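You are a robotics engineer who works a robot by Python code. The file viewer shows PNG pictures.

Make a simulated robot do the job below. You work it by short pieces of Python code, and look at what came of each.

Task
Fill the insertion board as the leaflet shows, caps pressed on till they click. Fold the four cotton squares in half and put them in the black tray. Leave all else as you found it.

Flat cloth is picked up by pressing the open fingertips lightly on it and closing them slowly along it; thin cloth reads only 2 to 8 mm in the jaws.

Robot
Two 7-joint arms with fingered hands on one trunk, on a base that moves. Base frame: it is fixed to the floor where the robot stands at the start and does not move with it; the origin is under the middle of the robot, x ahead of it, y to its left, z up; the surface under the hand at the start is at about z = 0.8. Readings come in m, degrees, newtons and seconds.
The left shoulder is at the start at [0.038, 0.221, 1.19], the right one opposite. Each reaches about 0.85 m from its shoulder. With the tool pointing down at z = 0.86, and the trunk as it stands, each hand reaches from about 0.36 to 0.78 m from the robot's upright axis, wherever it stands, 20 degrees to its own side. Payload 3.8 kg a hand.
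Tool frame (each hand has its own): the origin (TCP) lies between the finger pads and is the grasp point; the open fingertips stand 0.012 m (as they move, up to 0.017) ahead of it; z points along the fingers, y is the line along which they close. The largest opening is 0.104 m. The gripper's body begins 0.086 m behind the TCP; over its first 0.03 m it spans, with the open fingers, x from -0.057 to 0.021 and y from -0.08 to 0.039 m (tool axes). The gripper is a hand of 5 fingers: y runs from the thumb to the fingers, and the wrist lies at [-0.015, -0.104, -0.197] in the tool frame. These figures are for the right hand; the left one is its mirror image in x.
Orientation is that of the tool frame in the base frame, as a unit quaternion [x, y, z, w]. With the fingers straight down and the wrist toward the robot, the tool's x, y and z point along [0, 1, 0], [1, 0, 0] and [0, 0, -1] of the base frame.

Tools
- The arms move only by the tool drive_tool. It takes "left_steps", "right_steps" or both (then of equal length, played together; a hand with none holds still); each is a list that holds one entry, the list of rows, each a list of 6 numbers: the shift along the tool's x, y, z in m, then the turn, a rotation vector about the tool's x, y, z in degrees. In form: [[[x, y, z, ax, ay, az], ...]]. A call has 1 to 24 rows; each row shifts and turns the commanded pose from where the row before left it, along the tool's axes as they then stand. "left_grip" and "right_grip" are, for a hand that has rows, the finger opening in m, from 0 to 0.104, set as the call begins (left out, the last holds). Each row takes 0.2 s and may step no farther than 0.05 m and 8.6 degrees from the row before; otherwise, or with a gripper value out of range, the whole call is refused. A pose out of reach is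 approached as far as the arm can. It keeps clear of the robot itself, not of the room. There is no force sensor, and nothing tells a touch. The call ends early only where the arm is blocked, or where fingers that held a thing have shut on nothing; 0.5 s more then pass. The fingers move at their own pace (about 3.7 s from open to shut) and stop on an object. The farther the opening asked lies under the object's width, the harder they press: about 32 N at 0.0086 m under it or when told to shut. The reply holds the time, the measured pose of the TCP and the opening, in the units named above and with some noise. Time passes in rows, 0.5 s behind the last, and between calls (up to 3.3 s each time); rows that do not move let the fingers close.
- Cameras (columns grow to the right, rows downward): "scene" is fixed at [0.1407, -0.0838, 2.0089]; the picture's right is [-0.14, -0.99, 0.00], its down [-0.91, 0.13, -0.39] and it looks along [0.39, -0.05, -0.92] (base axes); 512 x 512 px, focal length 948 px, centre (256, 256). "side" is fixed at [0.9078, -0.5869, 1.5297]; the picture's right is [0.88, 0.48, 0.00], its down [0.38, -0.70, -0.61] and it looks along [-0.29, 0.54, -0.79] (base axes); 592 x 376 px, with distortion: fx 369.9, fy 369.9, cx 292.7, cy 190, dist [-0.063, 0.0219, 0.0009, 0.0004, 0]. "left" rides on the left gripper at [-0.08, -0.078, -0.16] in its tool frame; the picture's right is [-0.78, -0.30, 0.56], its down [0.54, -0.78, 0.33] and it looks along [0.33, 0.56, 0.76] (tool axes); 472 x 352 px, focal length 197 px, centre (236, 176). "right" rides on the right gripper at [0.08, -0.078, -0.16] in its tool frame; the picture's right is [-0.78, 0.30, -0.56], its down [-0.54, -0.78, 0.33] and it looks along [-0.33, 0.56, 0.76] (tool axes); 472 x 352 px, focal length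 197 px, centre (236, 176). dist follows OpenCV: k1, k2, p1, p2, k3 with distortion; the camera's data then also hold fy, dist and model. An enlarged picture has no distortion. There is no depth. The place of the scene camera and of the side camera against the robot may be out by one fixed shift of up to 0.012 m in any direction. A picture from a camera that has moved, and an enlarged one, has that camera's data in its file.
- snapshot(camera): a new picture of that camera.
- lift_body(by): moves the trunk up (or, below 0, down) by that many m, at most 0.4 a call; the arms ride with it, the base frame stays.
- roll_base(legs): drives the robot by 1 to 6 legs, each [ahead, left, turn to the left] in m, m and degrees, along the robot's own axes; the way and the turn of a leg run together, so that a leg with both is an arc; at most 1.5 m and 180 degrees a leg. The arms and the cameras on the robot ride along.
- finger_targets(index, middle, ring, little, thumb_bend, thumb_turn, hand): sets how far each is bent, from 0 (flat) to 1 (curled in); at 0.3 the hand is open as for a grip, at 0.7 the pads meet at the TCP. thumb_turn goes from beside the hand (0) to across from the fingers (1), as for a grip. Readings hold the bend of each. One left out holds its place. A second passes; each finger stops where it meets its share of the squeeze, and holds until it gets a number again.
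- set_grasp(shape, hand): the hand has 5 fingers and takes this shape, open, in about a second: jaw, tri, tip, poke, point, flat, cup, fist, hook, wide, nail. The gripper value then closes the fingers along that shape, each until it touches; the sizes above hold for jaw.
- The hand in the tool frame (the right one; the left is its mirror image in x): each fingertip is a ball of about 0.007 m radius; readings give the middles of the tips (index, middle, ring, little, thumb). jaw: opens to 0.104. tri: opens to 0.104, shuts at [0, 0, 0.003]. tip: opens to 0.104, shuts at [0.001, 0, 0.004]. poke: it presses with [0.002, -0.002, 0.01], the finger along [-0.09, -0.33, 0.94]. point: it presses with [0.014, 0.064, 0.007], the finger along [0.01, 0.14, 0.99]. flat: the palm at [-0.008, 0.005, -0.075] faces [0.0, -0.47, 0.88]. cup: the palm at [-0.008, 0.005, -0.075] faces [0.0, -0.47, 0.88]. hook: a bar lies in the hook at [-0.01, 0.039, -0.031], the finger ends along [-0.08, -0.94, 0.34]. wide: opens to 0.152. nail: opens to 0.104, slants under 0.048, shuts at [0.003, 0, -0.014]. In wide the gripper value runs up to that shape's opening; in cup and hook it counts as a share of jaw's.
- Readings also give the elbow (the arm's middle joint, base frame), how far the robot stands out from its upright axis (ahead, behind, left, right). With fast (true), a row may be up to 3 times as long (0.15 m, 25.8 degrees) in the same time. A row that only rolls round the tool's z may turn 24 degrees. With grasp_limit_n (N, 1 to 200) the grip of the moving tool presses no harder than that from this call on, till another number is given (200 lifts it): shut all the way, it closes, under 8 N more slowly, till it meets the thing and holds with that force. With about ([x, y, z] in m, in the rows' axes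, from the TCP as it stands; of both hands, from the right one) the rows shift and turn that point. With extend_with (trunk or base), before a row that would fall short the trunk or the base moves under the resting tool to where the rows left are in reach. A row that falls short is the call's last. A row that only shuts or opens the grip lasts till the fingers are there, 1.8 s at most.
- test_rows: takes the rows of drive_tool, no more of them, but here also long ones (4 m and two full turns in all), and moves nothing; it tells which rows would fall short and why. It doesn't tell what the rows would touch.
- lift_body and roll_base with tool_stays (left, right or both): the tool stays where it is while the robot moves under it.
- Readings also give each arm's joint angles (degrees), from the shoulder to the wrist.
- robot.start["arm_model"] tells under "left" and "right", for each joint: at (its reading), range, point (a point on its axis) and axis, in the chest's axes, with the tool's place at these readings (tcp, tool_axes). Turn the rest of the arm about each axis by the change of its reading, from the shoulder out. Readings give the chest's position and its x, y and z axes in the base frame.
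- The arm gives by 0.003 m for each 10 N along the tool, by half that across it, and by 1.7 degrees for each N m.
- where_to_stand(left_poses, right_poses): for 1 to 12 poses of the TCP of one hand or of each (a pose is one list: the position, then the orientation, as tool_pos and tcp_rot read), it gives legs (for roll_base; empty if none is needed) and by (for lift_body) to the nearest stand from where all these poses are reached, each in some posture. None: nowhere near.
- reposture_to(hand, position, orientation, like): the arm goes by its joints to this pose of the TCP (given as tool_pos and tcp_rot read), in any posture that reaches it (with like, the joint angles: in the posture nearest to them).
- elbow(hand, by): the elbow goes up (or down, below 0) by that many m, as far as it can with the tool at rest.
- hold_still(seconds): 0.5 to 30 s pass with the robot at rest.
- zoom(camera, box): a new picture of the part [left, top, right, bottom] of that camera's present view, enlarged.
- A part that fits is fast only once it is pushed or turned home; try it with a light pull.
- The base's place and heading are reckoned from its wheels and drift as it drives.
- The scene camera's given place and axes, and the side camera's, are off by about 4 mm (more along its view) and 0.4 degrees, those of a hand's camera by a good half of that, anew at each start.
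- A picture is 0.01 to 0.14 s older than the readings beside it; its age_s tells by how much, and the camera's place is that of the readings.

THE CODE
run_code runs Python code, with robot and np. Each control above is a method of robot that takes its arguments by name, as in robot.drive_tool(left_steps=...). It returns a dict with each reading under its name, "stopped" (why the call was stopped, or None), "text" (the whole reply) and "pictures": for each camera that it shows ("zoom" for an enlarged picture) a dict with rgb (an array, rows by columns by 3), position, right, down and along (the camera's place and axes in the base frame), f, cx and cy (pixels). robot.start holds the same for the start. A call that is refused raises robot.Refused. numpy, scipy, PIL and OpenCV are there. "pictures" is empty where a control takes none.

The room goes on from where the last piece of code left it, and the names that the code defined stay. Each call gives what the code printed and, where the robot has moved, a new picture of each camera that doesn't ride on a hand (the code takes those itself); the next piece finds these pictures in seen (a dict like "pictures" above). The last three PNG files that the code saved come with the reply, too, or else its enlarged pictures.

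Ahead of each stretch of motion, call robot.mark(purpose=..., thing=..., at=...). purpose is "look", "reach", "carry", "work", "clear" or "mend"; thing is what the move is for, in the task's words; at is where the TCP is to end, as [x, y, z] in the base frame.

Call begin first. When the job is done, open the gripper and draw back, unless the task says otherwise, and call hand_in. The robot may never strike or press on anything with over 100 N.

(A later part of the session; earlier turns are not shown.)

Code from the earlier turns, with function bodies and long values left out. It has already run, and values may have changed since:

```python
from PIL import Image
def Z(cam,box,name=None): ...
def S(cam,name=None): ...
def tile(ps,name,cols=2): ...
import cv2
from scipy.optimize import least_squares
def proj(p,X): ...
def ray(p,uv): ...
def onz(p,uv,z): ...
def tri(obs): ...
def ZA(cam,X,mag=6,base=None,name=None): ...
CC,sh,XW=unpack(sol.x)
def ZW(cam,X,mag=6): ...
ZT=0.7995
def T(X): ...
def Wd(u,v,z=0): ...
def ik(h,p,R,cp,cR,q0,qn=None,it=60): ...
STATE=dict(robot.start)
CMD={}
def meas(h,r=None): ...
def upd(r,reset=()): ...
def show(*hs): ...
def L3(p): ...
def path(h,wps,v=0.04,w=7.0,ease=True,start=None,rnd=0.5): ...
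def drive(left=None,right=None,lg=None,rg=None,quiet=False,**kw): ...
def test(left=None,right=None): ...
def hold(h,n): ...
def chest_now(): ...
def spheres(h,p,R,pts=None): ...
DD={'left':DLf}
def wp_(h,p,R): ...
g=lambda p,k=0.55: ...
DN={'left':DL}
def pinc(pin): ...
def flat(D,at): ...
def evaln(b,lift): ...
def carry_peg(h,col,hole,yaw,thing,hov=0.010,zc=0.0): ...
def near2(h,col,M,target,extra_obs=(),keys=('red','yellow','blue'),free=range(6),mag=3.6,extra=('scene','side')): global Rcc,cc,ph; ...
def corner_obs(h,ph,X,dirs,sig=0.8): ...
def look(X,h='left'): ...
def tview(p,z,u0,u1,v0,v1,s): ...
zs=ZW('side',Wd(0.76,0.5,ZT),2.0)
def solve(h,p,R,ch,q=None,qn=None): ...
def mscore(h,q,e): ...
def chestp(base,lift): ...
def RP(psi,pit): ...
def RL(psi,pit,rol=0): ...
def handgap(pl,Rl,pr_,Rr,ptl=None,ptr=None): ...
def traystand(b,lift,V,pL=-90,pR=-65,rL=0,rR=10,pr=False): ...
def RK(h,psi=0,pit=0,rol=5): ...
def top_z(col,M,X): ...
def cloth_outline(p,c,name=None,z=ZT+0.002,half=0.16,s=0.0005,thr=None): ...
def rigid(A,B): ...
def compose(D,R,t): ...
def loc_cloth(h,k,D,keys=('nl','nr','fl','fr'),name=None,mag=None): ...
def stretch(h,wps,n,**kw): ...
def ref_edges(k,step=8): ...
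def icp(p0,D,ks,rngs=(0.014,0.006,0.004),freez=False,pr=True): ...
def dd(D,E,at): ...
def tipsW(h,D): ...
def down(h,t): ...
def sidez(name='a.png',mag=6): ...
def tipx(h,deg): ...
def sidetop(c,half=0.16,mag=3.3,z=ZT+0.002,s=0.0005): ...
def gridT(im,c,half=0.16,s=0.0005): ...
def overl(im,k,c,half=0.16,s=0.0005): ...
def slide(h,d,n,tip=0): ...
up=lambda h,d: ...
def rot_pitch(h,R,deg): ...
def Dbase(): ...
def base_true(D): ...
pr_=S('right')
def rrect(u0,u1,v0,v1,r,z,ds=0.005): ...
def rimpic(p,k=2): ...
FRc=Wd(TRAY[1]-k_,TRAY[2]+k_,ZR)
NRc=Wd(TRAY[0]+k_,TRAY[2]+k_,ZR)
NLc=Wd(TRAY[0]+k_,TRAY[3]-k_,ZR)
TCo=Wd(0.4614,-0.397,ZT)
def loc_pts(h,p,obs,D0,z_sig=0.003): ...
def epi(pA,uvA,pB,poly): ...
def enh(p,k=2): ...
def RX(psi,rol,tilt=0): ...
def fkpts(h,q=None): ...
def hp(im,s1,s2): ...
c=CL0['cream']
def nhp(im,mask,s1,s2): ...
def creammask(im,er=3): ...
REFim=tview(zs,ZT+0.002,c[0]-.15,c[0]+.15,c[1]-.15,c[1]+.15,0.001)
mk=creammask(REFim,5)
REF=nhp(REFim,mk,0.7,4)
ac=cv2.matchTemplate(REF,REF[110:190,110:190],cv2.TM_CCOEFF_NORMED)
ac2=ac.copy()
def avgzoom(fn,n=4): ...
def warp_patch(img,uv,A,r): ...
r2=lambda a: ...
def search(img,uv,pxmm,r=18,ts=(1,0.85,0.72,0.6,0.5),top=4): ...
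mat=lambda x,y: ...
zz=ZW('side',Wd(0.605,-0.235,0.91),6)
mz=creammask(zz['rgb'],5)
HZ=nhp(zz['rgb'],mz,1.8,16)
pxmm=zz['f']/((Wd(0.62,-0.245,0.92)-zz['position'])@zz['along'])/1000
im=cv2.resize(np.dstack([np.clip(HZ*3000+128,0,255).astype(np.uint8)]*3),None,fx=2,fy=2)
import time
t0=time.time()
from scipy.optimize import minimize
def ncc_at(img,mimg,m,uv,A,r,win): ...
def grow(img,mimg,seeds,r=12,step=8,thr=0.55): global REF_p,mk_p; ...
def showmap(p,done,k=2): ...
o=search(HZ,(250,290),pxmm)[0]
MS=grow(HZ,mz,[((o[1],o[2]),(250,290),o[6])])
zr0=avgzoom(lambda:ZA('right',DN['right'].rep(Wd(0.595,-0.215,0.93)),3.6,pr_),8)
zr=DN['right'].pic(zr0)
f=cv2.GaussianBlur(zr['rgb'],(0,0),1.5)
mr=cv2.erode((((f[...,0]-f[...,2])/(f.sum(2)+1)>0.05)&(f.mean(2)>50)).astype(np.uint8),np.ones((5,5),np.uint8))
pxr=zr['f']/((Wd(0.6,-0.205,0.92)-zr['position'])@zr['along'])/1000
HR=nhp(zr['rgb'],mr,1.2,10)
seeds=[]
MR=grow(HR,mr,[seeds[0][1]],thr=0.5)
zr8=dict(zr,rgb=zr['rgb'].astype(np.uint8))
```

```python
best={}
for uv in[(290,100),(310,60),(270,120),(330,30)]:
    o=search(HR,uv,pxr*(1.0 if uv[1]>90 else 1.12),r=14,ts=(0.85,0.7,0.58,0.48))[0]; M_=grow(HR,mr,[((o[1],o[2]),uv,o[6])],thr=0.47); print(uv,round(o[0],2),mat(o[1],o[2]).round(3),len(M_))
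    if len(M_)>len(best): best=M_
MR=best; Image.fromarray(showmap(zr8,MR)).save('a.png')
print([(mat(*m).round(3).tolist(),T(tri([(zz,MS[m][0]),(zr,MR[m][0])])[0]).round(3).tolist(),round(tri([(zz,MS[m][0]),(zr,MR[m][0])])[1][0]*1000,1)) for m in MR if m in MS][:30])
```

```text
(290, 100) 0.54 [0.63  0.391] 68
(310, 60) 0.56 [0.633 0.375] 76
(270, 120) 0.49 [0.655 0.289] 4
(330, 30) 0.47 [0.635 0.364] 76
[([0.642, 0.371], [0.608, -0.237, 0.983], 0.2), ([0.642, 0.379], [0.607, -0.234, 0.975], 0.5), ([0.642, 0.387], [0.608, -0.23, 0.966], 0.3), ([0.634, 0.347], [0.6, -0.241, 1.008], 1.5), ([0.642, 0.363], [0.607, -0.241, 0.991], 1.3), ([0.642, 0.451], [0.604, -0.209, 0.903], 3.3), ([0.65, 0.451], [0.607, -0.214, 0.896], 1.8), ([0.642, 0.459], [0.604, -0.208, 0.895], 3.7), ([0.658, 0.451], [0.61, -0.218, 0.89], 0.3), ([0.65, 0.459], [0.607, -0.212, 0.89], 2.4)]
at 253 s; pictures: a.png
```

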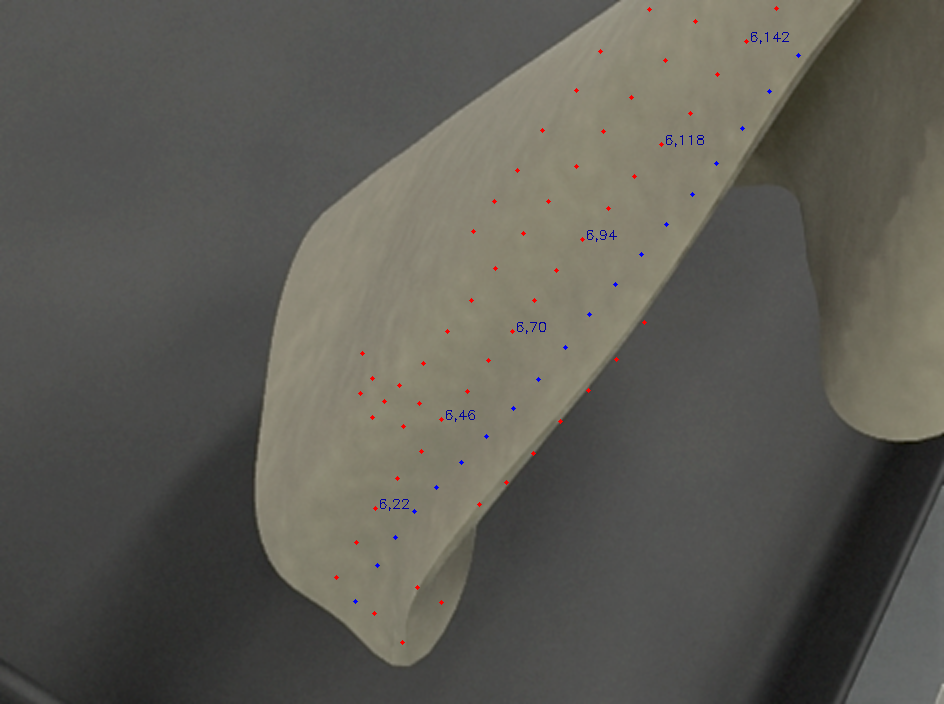

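```python
from scipy.sparse import lil_matrix
def sft(views,ms,init,pts3=(),step=8,bend=0.15):
    idx={m:i for i,m in enumerate(ms)}; E=[];Bn=[]
    for m in ms:
        for d in((step,0),(0,step),(step,step),(step,-step)):
            n=(m[0]+d[0],m[1]+d[1])
            if n in idx: E.append((idx[m],idx[n],np.hypot(*d)*0.001))
        for d in((step,0),(0,step)):
            a=(m[0]+d[0],m[1]+d[1]); b=(m[0]-d[0],m[1]-d[1])
            if a in idx and b in idx: Bn.append((idx[a],idx[m],idx[b]))
    E=np.array(E); Ei=E[:,:2].astype(int); Bn=np.array(Bn)
    V=[(p,np.array([idx[m] for m in M if m in idx]),np.array([M[m][0] for m in M if m in idx])) for p,M in views]
    def f(x):
        X=x.reshape(-1,3)
        return np.concatenate([(np.linalg.norm(X[Ei[:,0]]-X[Ei[:,1]],axis=1)-E[:,2])/0.0004,(X[Bn[:,0]]-2*X[Bn[:,1]]+X[Bn[:,2]]).ravel()/0.0004*bend]+[(proj(p,X[i])-uv).ravel()/3.0 for p,i,uv in V]+[(X[idx[m]]-P)/s for m,P,s in pts3])
    rows=[list(e) for e in Ei]+[list(b) for b in Bn for _ in range(3)]+[[k] for p,i,uv in V for k in i for _ in range(2)]+[[idx[m]] for m,P,s in pts3 for _ in range(3)]
    Sp=lil_matrix((len(rows),3*len(ms)),dtype=int)
    for r_,ks in enumerate(rows):
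        for k in ks: Sp[r_,3*k:3*k+3]=1
    s=least_squares(f,np.array([init(m) for m in ms]).ravel(),jac_sparsity=Sp,loss='soft_l1',x_scale=0.001,max_nfev=300); print('cost',s.cost,len(rows))
    return dict(zip(ms,s.x.reshape(-1,3)))
yx=lambda m:((mat(*m)[0]-0.62)*1000,(0.489-mat(*m)[1])*1000)
ms=[(a,b) for a in range(24,185,8) for b in range(24,170,8) if yx((a,b))[0]>-19 and not(yx((a,b))[0]<-11 and yx((a,b))[1]>25)]
print(yx(ms[0]),yx(ms[-1]),len(ms))
def init(m):
    y,x=yx(m); z=0.875+0.00085*x-0.00035*max(y,0)
    if m in MS: return onz(zz,MS[m][0],z)
    if m in MR: return onz(zr,MR[m][0],z+0.005)
    allm=list(MS)+list(MR); k=min(allm,key=lambda q:np.hypot(q[0]-m[0],q[1]-m[1])); return init(k)+[0,0,z-(0.875+0.00085*yx(k)[1]-0.00035*max(yx(k)[0],0))]+np.random.randn(3)*0.001
MRg={m:v for m,v in MR.items() if -11<yx(m)[0]<23 and yx(m)[1]>10}
tipm=min(ms,key=lambda m:np.hypot(yx(m)[0]+18,yx(m)[1]+2)); Cm=min(ms,key=lambda m:np.hypot(yx(m)[0]-126,yx(m)[1]+2))
SH=sft([(zz,MS),(zr,MRg)],ms,init,[(tipm,Wd(0.567,-0.194,0.888),0.004)])
for x in(-2,14,30,46,70,110):
    print('x',x,[(round(yx(m)[0]),T(SH[m]).round(3).tolist()) for m in ms if abs(yx(m)[1]-x)<1 and round(yx(m)[0]) in(-18,-10,-2,6,22,38,62,126)])
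```

```text
(np.float64(126.0), np.float64(-2.0000000000000018)) (np.float64(-10.000000000000009), np.float64(157.99999999999997)) 382
cost 145.94993822711672 4000
x -2 [(126, [0.616, -0.277, 0.831]), (62, [0.634, -0.226, 0.859]), (38, [0.621, -0.208, 0.866]), (22, [0.608, -0.199, 0.868]), (6, [0.592, -0.194, 0.87]), (-2, [0.584, -0.193, 0.87]), (-10, [0.576, -0.193, 0.87]), (-18, [0.568, -0.193, 0.871])]
x 14 [(126, [0.608, -0.28, 0.845]), (62, [0.631, -0.233, 0.874]), (38, [0.619, -0.214, 0.88]), (22, [0.608, -0.202, 0.884]), (6, [0.592, -0.2, 0.885]), (-2, [0.585, -0.199, 0.885]), (-10, [0.577, -0.197, 0.886]), (-18, [0.569, -0.196, 0.886])]
x 30 [(126, [0.601, -0.284, 0.858]), (62, [0.629, -0.239, 0.888]), (38, [0.618, -0.219, 0.895]), (22, [0.608, -0.208, 0.899]), (6, [0.592, -0.205, 0.9]), (-2, [0.585, -0.203, 0.901]), (-10, [0.577, -0.2, 0.901])]
x 46 [(126, [0.594, -0.288, 0.872]), (62, [0.626, -0.245, 0.903]), (38, [0.618, -0.225, 0.91]), (22, [0.607, -0.214, 0.914]), (6, [0.592, -0.21, 0.915]), (-2, [0.585, -0.207, 0.916]), (-10, [0.578, -0.203, 0.917])]
x 70 [(126, [0.582, -0.291, 0.892]), (62, [0.621, -0.254, 0.925]), (38, [0.617, -0.233, 0.933]), (22, [0.607, -0.221, 0.937]), (6, [0.592, -0.217, 0.938]), (-2, [0.585, -0.214, 0.939]), (-10, [0.578, -0.211, 0.94])]
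x 110 [(126, [0.558, -0.29, 0.924]), (62, [0.606, -0.268, 0.959]), (38, [0.612, -0.248, 0.97]), (22, [0.607, -0.234, 0.975]), (6, [0.592, -0.228, 0.977]), (-2, [0.585, -0.225, 0.978]), (-10, [0.577, -0.223, 0.978])]
at 253 s; pictures: none, as the robot has not moved
```

```python
def boardgap(C,r_):
    t=np.array([T(x) for x in C]); d=np.maximum(np.abs(t-[0.59,0.04,0.835])-[0.075,0.14,0.04],0); return (np.linalg.norm(d,axis=1)-r_).min()
def checkL(ps,every=2):
    q=np.array(STATE['left_joint angles']); pr0,Rr0=meas('right'); ptr=fkpts('right'); D=DD['left']
    for i,(p,R) in enumerate(ps):
        q,e,pts=ik('left',p,R,*chest_now(),q); pw_=(D.R@pts.T).T+D.t; C,r_=spheres('left',D.W(p),D.R@R,pw_)
        if i%every==0 or i>=len(ps)-2: print(T(D.W(p)).round(3),'e %.3f'%e,q.round(),'gap %.3f'%handgap(p,R,pr0,Rr0,pts,ptr),'board %.3f'%boardgap(C,r_),'elb',T(pw_[3]).round(2),'wr',T(pw_[5]).round(2))
for psi,rol in((8,50),(0,45)):
    RGx=RX(psi,rol); Gx=Wd(0.601,-0.222,0.905); Sx=Gx-RGx[:,2]*0.06+[0,0,-0.01]
    psl=path('left',[wp_('left',Wd(0.72,-0.16,0.98),RX(-48,25)),wp_('left',Sx,RGx)]); fin=[wp_('left',Gx,RGx)]
    checkL(psl+fin,3); t=test(left=psl+fin)
```

```text
[ 0.799 -0.23   1.014] e 0.000 [ 48.  50. -16.  85.  66. -73. -10.] gap 0.078 board 0.140 elb [0.69 0.18 1.06] wr [ 0.81 -0.1   1.19]
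[ 0.761 -0.196  0.998] e 0.000 [ 32.  55.  -8. 100.  63. -70.  17.] gap 0.051 board 0.132 elb [0.68 0.23 1.05] wr [ 0.77 -0.06  1.17]
[ 0.722 -0.168  0.981] e 0.000 [ 14.  57.   3. 115.  56. -69.  44.] gap 0.034 board 0.139 elb [0.67 0.28 1.03] wr [ 0.72 -0.02  1.15]
[ 0.681 -0.165  0.966] e 0.000 [  3.  49.   5. 129.  34. -69.  71.] gap 0.025 board 0.114 elb [0.63 0.3  1.  ] wr [ 0.64 -0.01  1.12]
[ 0.641 -0.17   0.951] e 0.000 [  0.  37.  -6. 136.   4. -76.  93.] gap 0.041 board 0.070 elb [0.58 0.29 0.95] wr [ 0.56 -0.01  1.08]
[ 0.601 -0.176  0.936] e 0.000 [ -0.  23. -20. 136. -26. -84. 111.] gap 0.036 board 0.035 elb [0.52 0.27 0.91] wr [ 0.48 -0.03  1.05]
[ 0.595 -0.176  0.934] e 0.000 [ -0.  21. -22. 135. -30. -85. 114.] gap 0.038 board 0.031 elb [0.51 0.26 0.91] wr [ 0.47 -0.03  1.05]
[ 0.601 -0.222  0.905] e 0.000 [  6.  18. -24. 124. -31. -80. 116.] gap 0.041 board 0.009 elb [0.51 0.23 0.91] wr [ 0.48 -0.08  1.02]
every row is in reach
left fingertips at the last pose, as now bent (base frame): [[0.556, -0.324, 0.91], [0.556, -0.313, 0.897], [0.525, -0.254, 0.923], [0.524, -0.243, 0.918], [0.501, -0.314, 0.904]]
[ 0.799 -0.23   1.014] e 0.000 [ 48.  50. -16.  85.  66. -73. -10.] gap 0.078 board 0.140 elb [0.69 0.18 1.06] wr [ 0.81 -0.1   1.19]
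[ 0.759 -0.195  0.997] e 0.000 [ 31.  56.  -8. 101.  63. -70.  18.] gap 0.050 board 0.133 elb [0.68 0.24 1.05] wr [ 0.77 -0.06  1.17]
[ 0.717 -0.167  0.979] e 0.000 [ 13.  56.   3. 116.  55. -69.  47.] gap 0.031 board 0.138 elb [0.67 0.28 1.03] wr [ 0.71 -0.02  1.15]
[ 0.671 -0.168  0.962] e 0.000 [  4.  48.   2. 130.  30. -71.  76.] gap 0.024 board 0.105 elb [0.63 0.3  0.99] wr [ 0.63 -0.01  1.11]
[ 0.624 -0.176  0.946] e 0.000 [  3.  35. -11. 136.  -1. -81.  98.] gap 0.030 board 0.063 elb [0.58 0.28 0.94] wr [ 0.54 -0.02  1.08]
[ 0.601 -0.18   0.937] e 0.000 [  3.  28. -19. 136. -16. -86. 107.] gap 0.027 board 0.042 elb [0.55 0.26 0.92] wr [ 0.5  -0.03  1.07]
[ 0.601 -0.222  0.905] e 0.000 [  9.  24. -24. 125. -19. -81. 110.] gap 0.032 board 0.018 elb [0.54 0.23 0.92] wr [ 0.5  -0.07  1.03]
every row is in reach
left fingertips at the last pose, as now bent (base frame): [[0.554, -0.328, 0.91], [0.556, -0.316, 0.898], [0.533, -0.256, 0.928], [0.534, -0.244, 0.925], [0.501, -0.31, 0.904]]
at 253 s; pictures: scene, side
```

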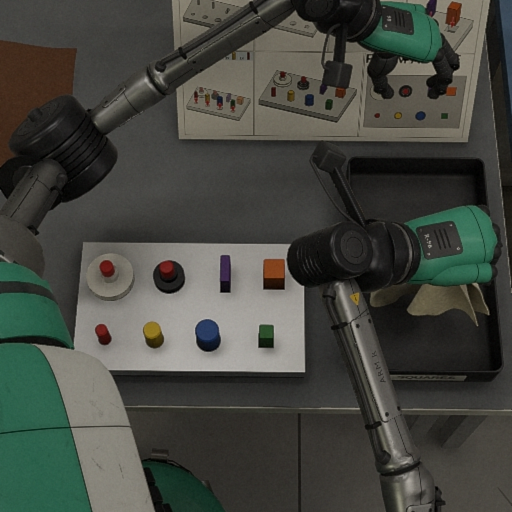

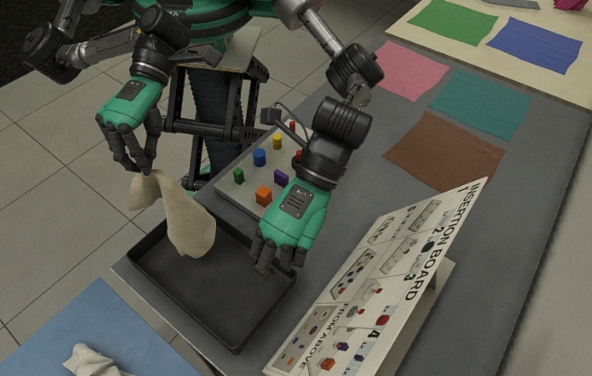

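```python
RGx=RX(4,48); Gx=Wd(0.601,-0.222,0.905); Sx=Gx-RGx[:,2]*0.06+[0,0,-0.01]
psl=path('left',[wp_('left',Wd(0.72,-0.16,0.97),RX(-48,27)),wp_('left',Sx,RGx)]); fin=[wp_('left',Gx,RGx)]
def checkL(ps,every=2,q=None):
    q=np.array(STATE['left_joint angles']) if q is None else q; pr0,Rr0=meas('right'); ptr=fkpts('right'); D=DD['left']
    for i,(p,R) in enumerate(ps):
        q,e,pts=ik('left',p,R,*chest_now(),q); pw_=(D.R@pts.T).T+D.t; C,r_=spheres('left',D.W(p),D.R@R,pw_)
        if i%every==0 or i>=len(ps)-2: print(T(D.W(p)).round(3),'e %.3f'%e,q.round(),'gap %.3f'%handgap(p,R,pr0,Rr0,pts,ptr),'board %.3f'%boardgap(C,r_),'elb',T(pw_[3]).round(2),'wr',T(pw_[5]).round(2))
    return q
for qn in([20,40,-50,125,-10,-75,110],[40,55,-70,125,0,-60,110],[60,60,-90,125,0,-50,110]):
    q,e,pts=ik('left',*fin[0],*chest_now(),np.array(qn,float),qn=qn); print(e,q.round(),T(DD['left'].W(pts[3])).round(3))
for qn in([60,58,-40,81,66,-60,-15],[70,58,-60,81,66,-50,-15]):
    q,e,pts=ik('left',*CMD['left'],*chest_now(),np.array(STATE['left_joint angles']),qn=qn); print('start elbow',q.round(),T(DD['left'].W(pts[3])).round(3)); checkL(psl+fin,6,q)
print(T(DD['left'].W(np.array(STATE['left_elbow']))),T(DD['left'].W(fkpts('left')[3])))
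```

```text
6.20583973651353e-07 [ 17.  37. -37. 125. -16. -86. 129.] [0.602 0.226 0.953]
1.6064384288163441e-06 [ 35.  49. -56. 125.  -7. -89. 144.] [0.659 0.207 1.011]
2.3553465980177063e-06 [ 52.  54. -75. 125.   1. -90. 155.] [0.687 0.186 1.06 ]
start elbow [ 59.  58. -36.  81.  77. -64. -13.] [0.705 0.191 1.107]
[ 0.799 -0.23   1.013] e 0.000 [ 57.  60. -35.  84.  77. -63.  -7.] gap 0.079 board 0.186 elb [0.71 0.2  1.11] wr [ 0.81 -0.1   1.19]
[ 0.721 -0.168  0.972] e 0.000 [ 32.  84. -32. 114.  68. -43.  58.] gap 0.043 board 0.132 elb [0.7  0.31 1.16] wr [ 0.72 -0.02  1.14]
[ 0.634 -0.172  0.945] e 0.000 [ 23.  70. -37. 136.  11. -73. 130.] gap 0.042 board 0.062 elb [0.69 0.29 1.08] wr [ 0.55 -0.01  1.08]
[ 0.598 -0.178  0.935] e 0.000 [ 24.  53. -45. 136.  -7. -93. 140.] gap 0.034 board 0.045 elb [0.66 0.25 1.01] wr [ 0.48 -0.03  1.06]
[ 0.601 -0.222  0.905] e 0.000 [ 28.  45. -48. 125. -10. -88. 139.] gap 0.038 board 0.045 elb [0.64 0.21 0.99] wr [ 0.49 -0.07  1.03]
start elbow [ 70.  64. -53.  81.  85. -58. -12.] [0.713 0.202 1.138]
[ 0.799 -0.23   1.013] e 0.000 [ 68.  66. -53.  84.  85. -56.  -6.] gap 0.079 board 0.220 elb [0.71 0.21 1.14] wr [ 0.81 -0.1   1.19]
[ 0.721 -0.168  0.972] e 0.000 [ 55.  86. -56. 114.  69. -41.  60.] gap 0.043 board 0.132 elb [0.7  0.31 1.17] wr [ 0.72 -0.02  1.14]
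[ 0.634 -0.172  0.945] e 0.000 [ 46.  76. -62. 136.  12. -71. 139.] gap 0.042 board 0.062 elb [0.71 0.28 1.12] wr [ 0.55 -0.01  1.08]
[ 0.598 -0.178  0.935] e 0.000 [ 44.  61. -65. 136.   0. -93. 152.] gap 0.034 board 0.045 elb [0.69 0.23 1.06] wr [ 0.48 -0.03  1.06]
[ 0.601 -0.222  0.905] e 0.000 [ 45.  53. -67. 125.  -2. -90. 151.] gap 0.038 board 0.045 elb [0.68 0.19 1.04] wr [ 0.49 -0.07  1.03]
[0.6877 0.1684 1.0675] [0.6874 0.1684 1.068 ]
at 253 s; pictures: none, as the robot has not moved
```

```python
robot.mark(purpose='mend',thing='cream cotton square',at=L3(fin[0][0]))
r=upd(robot.elbow(hand='left',by=0.045),reset=('left',)); show('left')
psl=path('left',[wp_('left',Wd(0.72,-0.16,0.97),RX(-48,27)),wp_('left',Sx,RGx)])
drive(left=psl,lg=0.075); print(T(DD['left'].W(np.array(STATE['left_elbow']))))
pl=S('left'); Image.fromarray(cv2.resize(g(pl,0.7),None,fx=2,fy=2)).save('b.png')
z=ZW('side',Wd(0.6,-0.22,0.95),3); Image.fromarray(cv2.resize(g(z,0.7),None,fx=1.6,fy=1.6)).save('a.png')
Image.fromarray(cv2.resize(g(S('right'),0.7),None,fx=2,fy=2)).save('c.png')
```

```text
left pos [ 0.7296 -0.3662  1.0185] T [ 0.778  -0.2473  1.0185] yaw -97.1 z [-0.026 -0.136 -0.99 ] cmd-meas mm [0. 0. 0.] deg [0. 0. 0.] open 0.0402 q [61.7, 59.8, -39.5, 80.9, 79.3, -62.4, -12.2]
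t 254.1 base [0.2164, 0.1335, -74.9] chest [0.2149, 0.1376, 1.1918] [0.0258, -0.0955, 0.9951] [-0.264, 0.193]
left pos [ 0.5344 -0.2675  0.9354] T [ 0.5697 -0.1804  0.9354] yaw -7.3 z [-0.093 -0.735 -0.671] cmd-meas mm [ 0.4 -1.1  1.1] deg [-0.2  0.   0.6] open 0.0741 q [28.1, 56.1, -49.4, 136.3, -4.8, -92.3, 143.3]
t 257.9 base [0.2164, 0.1335, -74.9] chest [0.2149, 0.1376, 1.192] [0.0257, -0.0954, 0.9951] [-0.264, 0.193]
[0.6695 0.2437 1.0266]
at 258 s; pictures: scene, side, b.png, a.png, c.png
```

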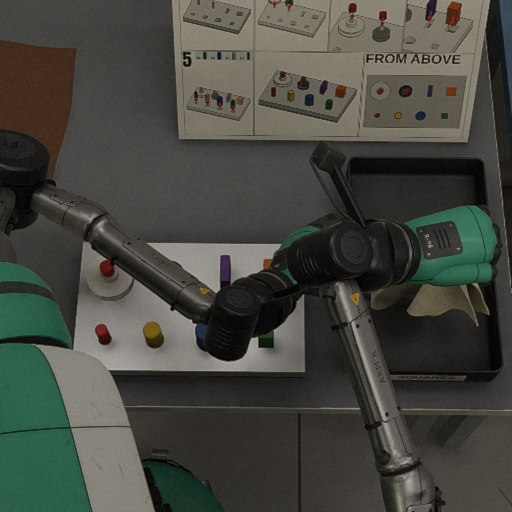

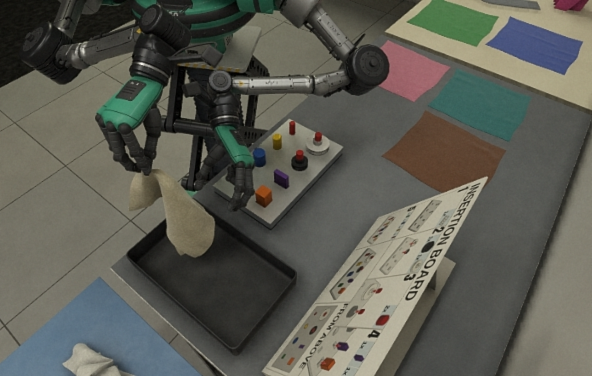

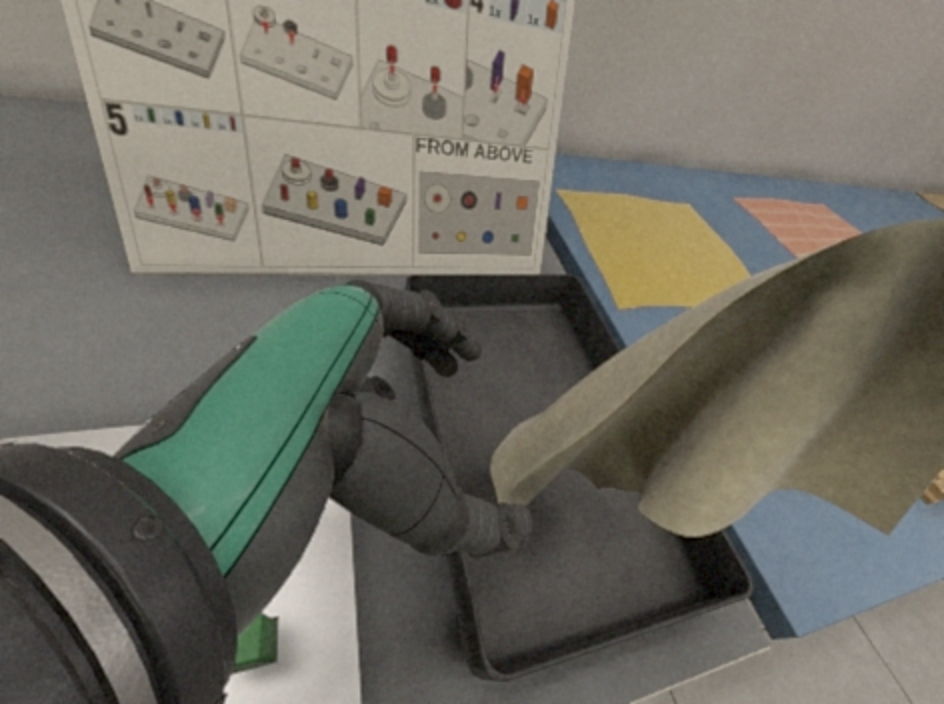

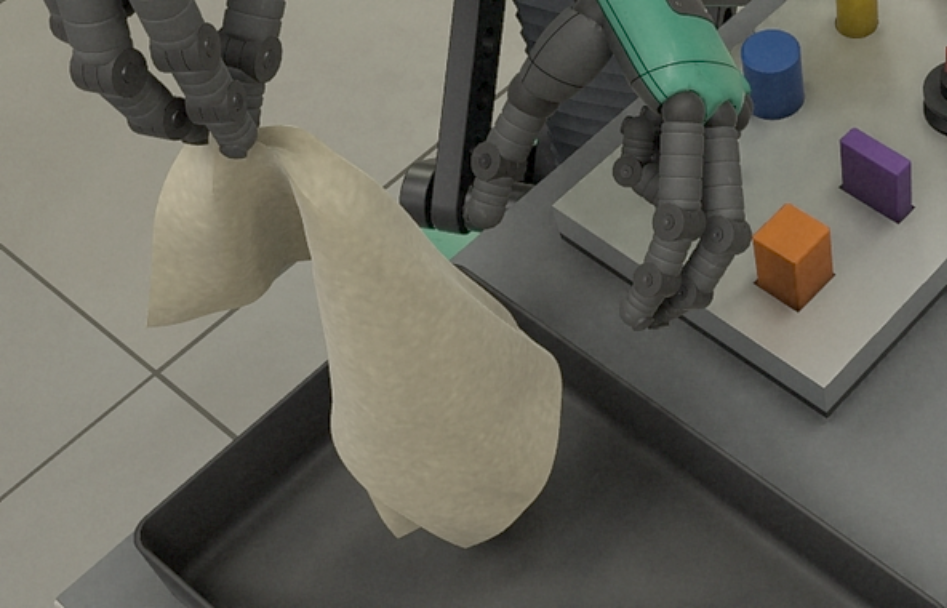

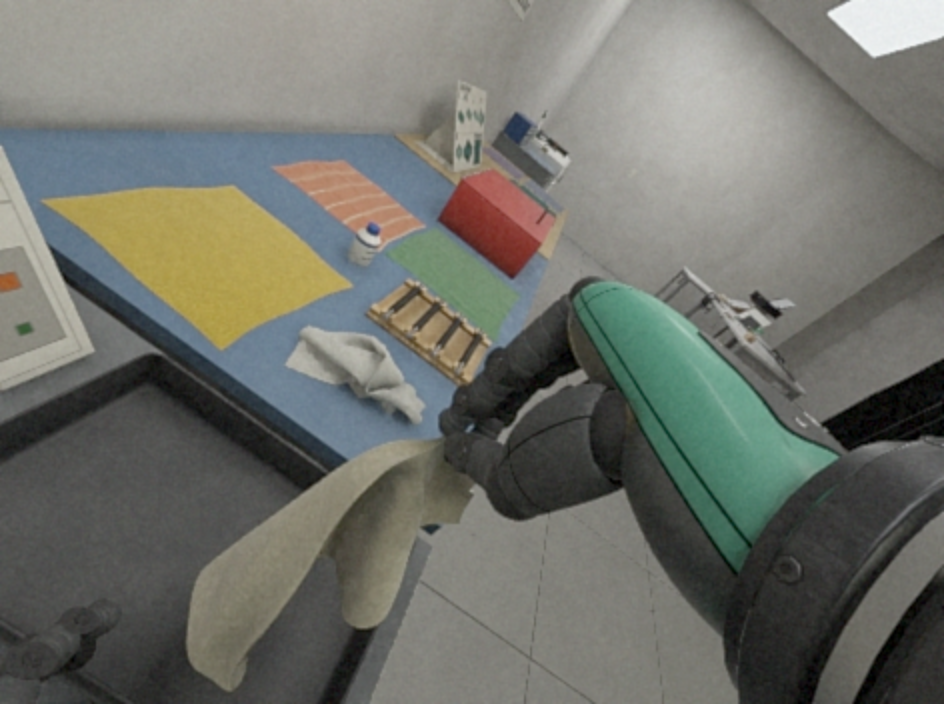

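```python
pl=S('left'); pr_=S('right')
DN['left']=loc_pts('left',pl,[(NLc,(489/2,675/2),1),(NRc,(751/2,592/2),1),(FRc,(577/2,277/2),1.2),(TCo,(771/2,648/2),0.7),(XW['leaf_r'],(540.5/2,273/2),0.7),(XW['leaf_l'],(131/2,272/2),0.7)],DD['left'])
print([T(x).round(4) for x in tipsW('left',DN['left'])[[0,1,4]]])
zl=avgzoom(lambda:Z('left',[225,150,365,275]),6); rgb=zl['rgb']; zl=DN['left'].pic(zl); zl['rgb']=rgb
zr0=avgzoom(lambda:ZA('right',DN['right'].rep(Wd(0.595,-0.215,0.93)),3.6,pr_),8); zr=DN['right'].pic(zr0); zr['rgb']=zr0['rgb']
zz=ZW('side',Wd(0.605,-0.235,0.91),6)
def meshpic(p,gam=0.6):
    im=cv2.resize(g(p,gam),None,fx=2,fy=2,interpolation=cv2.INTER_CUBIC)
    for m,X in SH.items():
        y,x=yx(m)
        if abs(y+2)<1 or abs(x+2)<1 or abs(x-30)<1:
            u,v=proj(p,X)[0]*2; cv2.circle(im,(int(u),int(v)),2,(0,0,255) if abs(y+2)<1 else (255,0,0),-1)
    for X in tipsW('left',DN['left'])[[0,1,4]]:
        u,v=proj(p,X)[0]*2; cv2.circle(im,(int(u),int(v)),int(0.014*p['f']/((X-p['position'])@p['along'])),(255,255,0),1)
    return im
Image.fromarray(meshpic(zl)).save('a.png'); Image.fromarray(meshpic(zr)).save('b.png'); Image.fromarray(meshpic(zz)).save('c.png')
```

```text
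left [4.9 0.9 2.4] [-0.03  0.77  0.33] res [ 0.4 -0.4 -1.1 -1.4 -0.9 -0.2  1.3  1.4 -1.1  0.3  0.2 -0.3]
[array([ 0.6447, -0.1815,  0.9385]), array([ 0.6442, -0.1699,  0.9262]), array([ 0.555 , -0.1802,  0.9341])]
at 258 s; pictures: a.png, b.png, c.png
```

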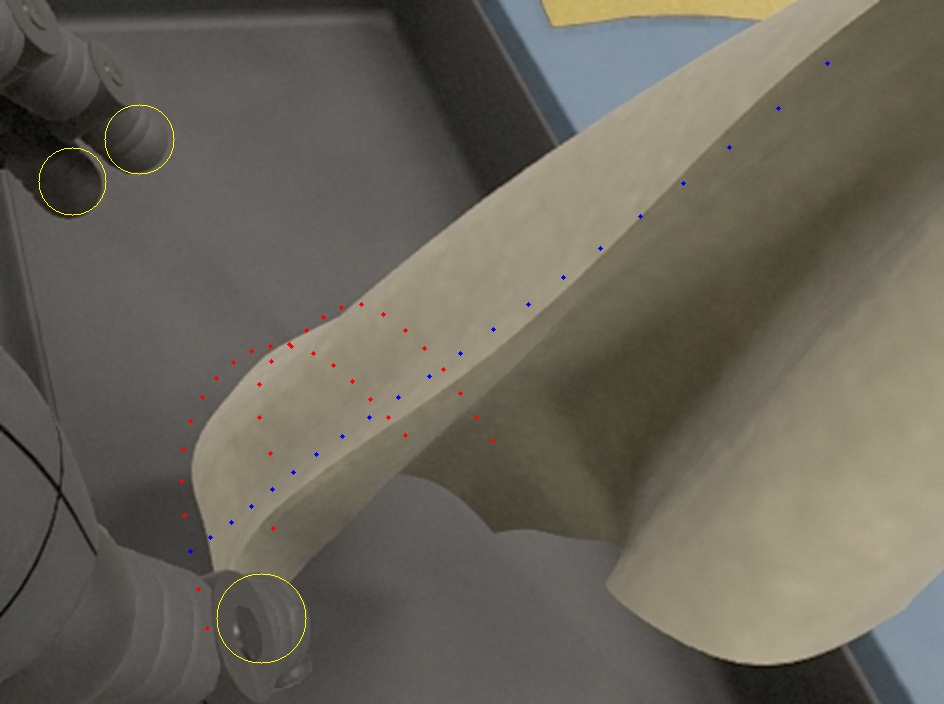

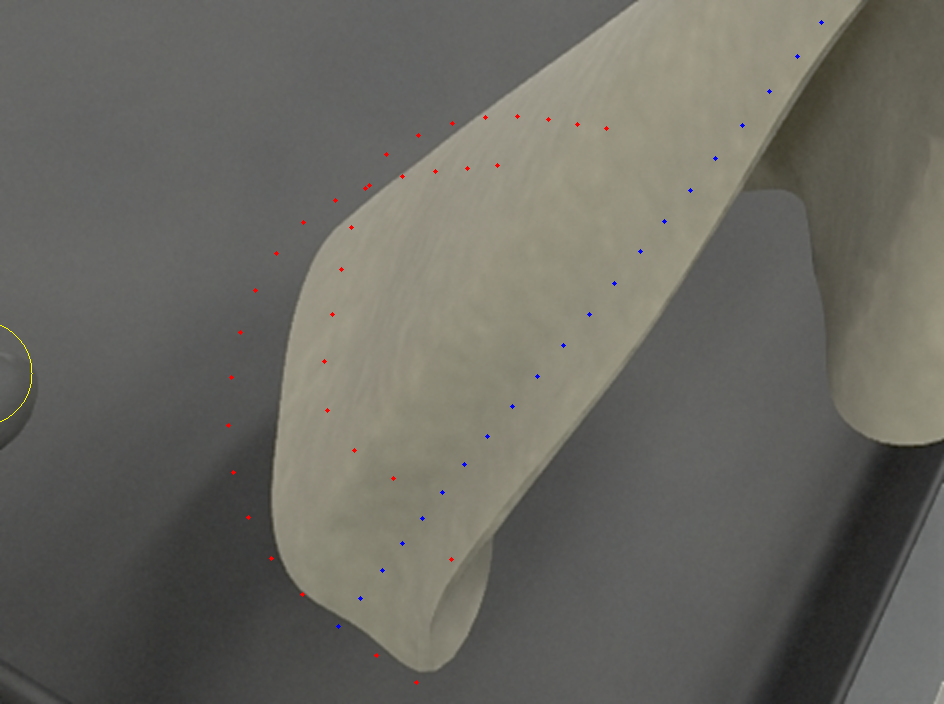

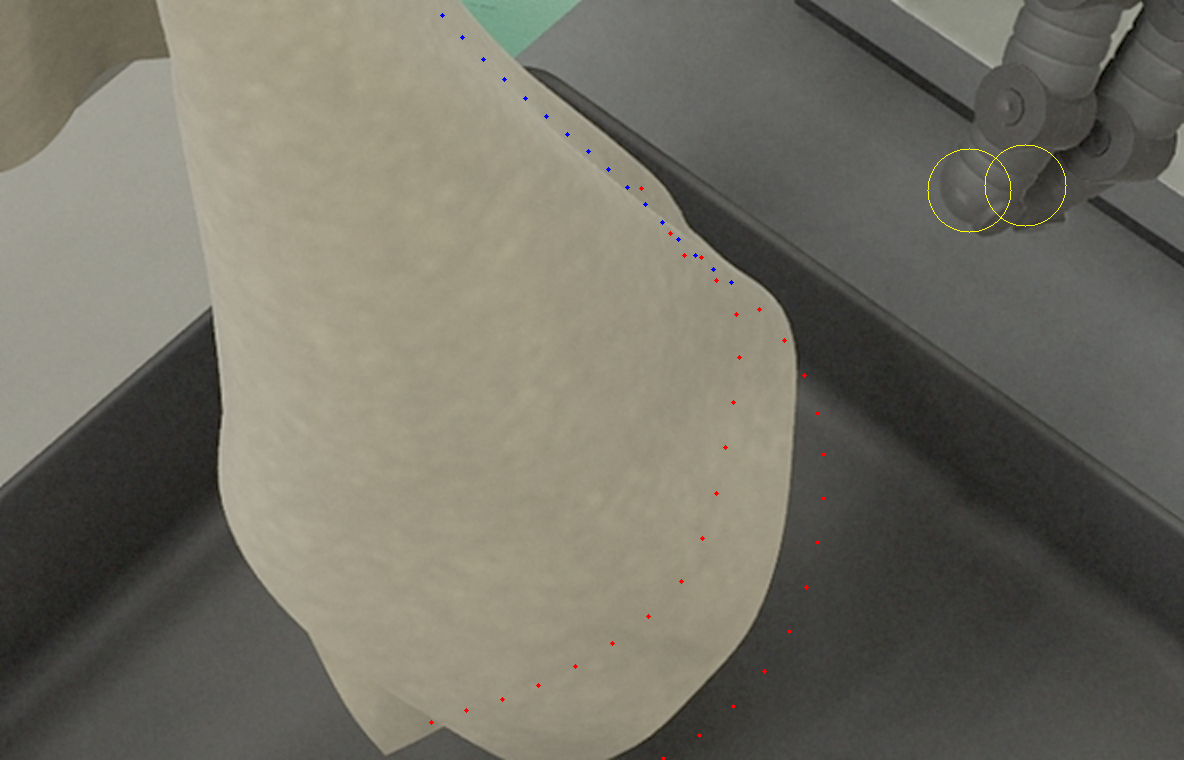

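```python
zC=ZW('scene',Wd(0.56,-0.26,0.92),3.5); Image.fromarray(cv2.resize(g(zC,0.6),None,fx=2,fy=2)[300:700]).save('a.png')
pC=np.array([(108,420),(110,480),(113,522),(122,541),(160,545),(230,520),(300,480),(330,450),(380,432)])/2
for uv in[(250,590),(290,580),(340,530),(400,475),(440,482),(495,532),(560,538),(620,545)]:
    a,e=epi(zl,np.array(uv)/2,zC,pC); print(uv,T(a).round(3),'%.1f'%e)
X,e=tri([(zl,np.array((495,532))/2),(zz,np.array((385,755))/2)]); print('D',T(X),e)
pRc=np.array([(493,535),(490,580),(470,635),(445,665),(425,670),(400,660),(350,622),(300,592),(275,530),(272,480)])/2
for uv in[(340,530),(290,580),(215,565),(200,505),(192,470),(205,420),(260,355)]:
    a,e=epi(zl,np.array(uv)/2,zr,pRc); print('R',uv,T(a).round(3),'%.1f'%e)
pRk=np.array([(430,620),(440,590),(480,540),(560,450),(640,340),(740,190),(850,10)])/2
for uv in[(240,545),(280,498),(340,460),(440,395),(540,315),(640,220)]:
    a,e=epi(zl,np.array(uv)/2,zr,pRk); print('crease',uv,T(a).round(3),'%.1f'%e)
```

```text
(250, 590) [ 0.584 -0.22   0.83 ] 14.3
(290, 580) [ 0.583 -0.229  0.833] 22.9
(340, 530) [ 0.591 -0.243  0.842] 22.3
(400, 475) [ 0.599 -0.259  0.852] 27.2
(440, 482) [ 0.594 -0.267  0.856] 52.3
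(495, 532) [ 0.58  -0.275  0.857] 90.8
(560, 538) [ 0.574 -0.287  0.864] 127.0
(620, 545) [ 0.568 -0.297  0.87 ] 159.6
D [ 0.5854 -0.2886  0.8352] [0.0007334464318605197, 0.0007334464318605639]
R (340, 530) [ 0.591 -0.243  0.842] 87.6
R (290, 580) [ 0.583 -0.229  0.833] 41.3
R (215, 565) [ 0.599 -0.223  0.8  ] 30.9
R (200, 505) [ 0.609 -0.216  0.821] 4.3
R (192, 470) [ 0.614 -0.211  0.835] 12.3
R (205, 420) [ 0.625 -0.216  0.841] 43.9
R (260, 355) [ 0.636 -0.232  0.853] 104.7
crease (240, 545) [ 0.594 -0.219  0.832] 59.8
crease (280, 498) [ 0.602 -0.231  0.839] 81.6
crease (340, 460) [ 0.606 -0.246  0.848] 92.9
crease (440, 395) [ 0.613 -0.271  0.865] 103.2
crease (540, 315) [ 0.622 -0.294  0.885] 114.8
crease (640, 220) [ 0.633 -0.315  0.91 ] 130.8
at 258 s; pictures: a.png
```

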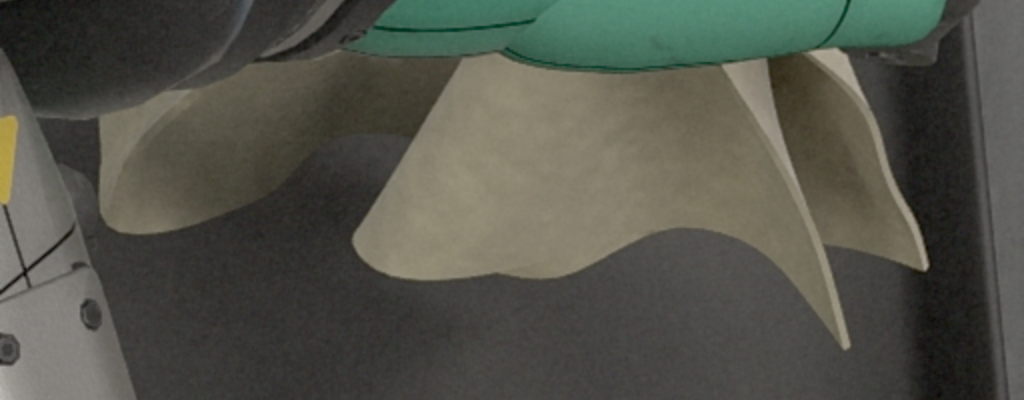

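```python
def epi(pA,uvA,pB,poly):
    d=ray(pA,np.array(uvA)); ts=np.arange(0.08,1.4,0.0005); X=pA['position']+ts[:,None]*d; X=X[(X[:,2]>0.80)&(X[:,2]<1.05)]
    uv=proj(pB,X); poly=np.array(poly,float); dense=np.vstack([np.linspace(a,b,40) for a,b in zip(poly[:-1],poly[1:])])
    dd_=np.linalg.norm(uv[:,None]-dense[None],axis=2).min(1); j=dd_.argmin(); return X[j],dd_[j]
pC=np.array([(102,500),(110,528),(135,534),(190,524),(250,503),(290,475),(320,442),(370,432),(420,436)])/2
for uv in[(250,590),(290,580),(340,530),(400,475),(440,482)]:
    a,e=epi(zl,np.array(uv)/2,zC,pC); print(uv,T(a).round(3),'%.1f'%e)
for uv in[(340,530),(290,580),(215,565),(200,505),(192,470)]:
    a,e=epi(zl,np.array(uv)/2,zr,pRc); print('R',uv,T(a).round(3),'%.1f'%e)
for uv in[(240,545),(280,498),(340,460),(440,395),(540,315),(640,220)]:
    a,e=epi(zl,np.array(uv)/2,zr,pRk); print('crease',uv,T(a).round(3),'%.1f'%e)
```

```text
(250, 590) [ 0.575 -0.205  0.868] 0.1
(290, 580) [ 0.573 -0.211  0.878] 0.2
(340, 530) [ 0.582 -0.227  0.875] 0.2
(400, 475) [ 0.591 -0.246  0.875] 0.1
(440, 482) [ 0.579 -0.235  0.907] 0.1
R (340, 530) [ 0.57  -0.206  0.917] 23.6
R (290, 580) [ 0.571 -0.207  0.887] 0.2
R (215, 565) [ 0.574 -0.189  0.895] 0.0
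R (200, 505) [ 0.586 -0.19   0.894] 0.0
R (192, 470) [ 0.603 -0.2    0.867] 0.1
crease (240, 545) [ 0.575 -0.193  0.902] 3.3
crease (280, 498) [ 0.577 -0.195  0.92 ] 0.3
crease (340, 460) [ 0.577 -0.201  0.936] 0.3
crease (440, 395) [ 0.577 -0.21   0.958] 0.3
crease (540, 315) [ 0.578 -0.217  0.979] 0.7
crease (640, 220) [ 0.58  -0.221  1.   ] 0.5
at 258 s; pictures: none, as the robot has not moved
```

```python
p0,R0=CMD['left']; Gt=Wd(0.599,-0.2175,0.911); d=DN['left'].R.T@(Gt-DN['left'].W(meas('left')[0]))
robot.mark(purpose='mend',thing='cream cotton square',at=L3(p0+d))
drive(left=[(p0+d*k,R0) for k in(0.3,0.65,0.9,1.0)])
def views(name='a.png'):
    a=g(ZW('side',DN['left'].W(meas('left')[0]),4),0.7); b=cv2.resize(g(Z('left',[180,130,370,272]),0.7),(592,441)); c_=cv2.resize(g(S('right'),0.7),(592,441))
    tile([a,b,c_,g(ZW('side',Wd(0.62,-0.25,0.97),2.2),0.7)],name,2)
views('b.png')
drive(left=hold('left',1),lg=0.0,grasp_limit_n=30); drive(left=hold('left',3)); print(STATE['left_fingertips'])
views()
```

```text
left pos [ 0.5249 -0.3088  0.9104] T [ 0.5668 -0.2227  0.9104] yaw -7.3 z [-0.095 -0.736 -0.67 ] cmd-meas mm [ 1.  -1.4  1.4] deg [-0.1 -0.   0.6] open 0.0741 q [31.0, 47.7, -51.9, 126.0, -7.9, -89.4, 141.1]
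t 258.9 base [0.2164, 0.1335, -74.9] chest [0.2148, 0.1374, 1.1919] [0.0256, -0.0956, 0.9951] [-0.264, 0.193]
left pos [ 0.5251 -0.3084  0.9107] T [ 0.5669 -0.2223  0.9107] yaw -7.3 z [-0.093 -0.735 -0.671] cmd-meas mm [ 0.8 -1.8  1.1] deg [-0.2  0.   0.6] open 0.0 q [31.0, 47.8, -51.8, 126.1, -7.9, -89.5, 141.2]
t 262.6 base [0.2164, 0.1335, -74.9] chest [0.2149, 0.1376, 1.192] [0.0257, -0.0954, 0.9951] [-0.264, 0.193]
left pos [ 0.5251 -0.3084  0.9106] T [ 0.5669 -0.2223  0.9106] yaw -7.3 z [-0.093 -0.735 -0.671] cmd-meas mm [ 0.8 -1.8  1.2] deg [-0.2  0.   0.6] open 0.0 q [31.0, 47.8, -51.8, 126.1, -7.9, -89.5, 141.2]
t 263.6 base [0.2164, 0.1335, -74.9] chest [0.2149, 0.1376, 1.192] [0.0257, -0.0954, 0.9951] [-0.264, 0.193]
[[-0.0088, 0.0, 0.003], [0.0091, 0.0015, 0.0052], [0.0245, -0.0047, -0.0649], [0.0365, -0.0063, -0.0694], [-0.0006, -0.009, 0.0044]]
at 264 s; pictures: scene, side, b.png, a.png
```

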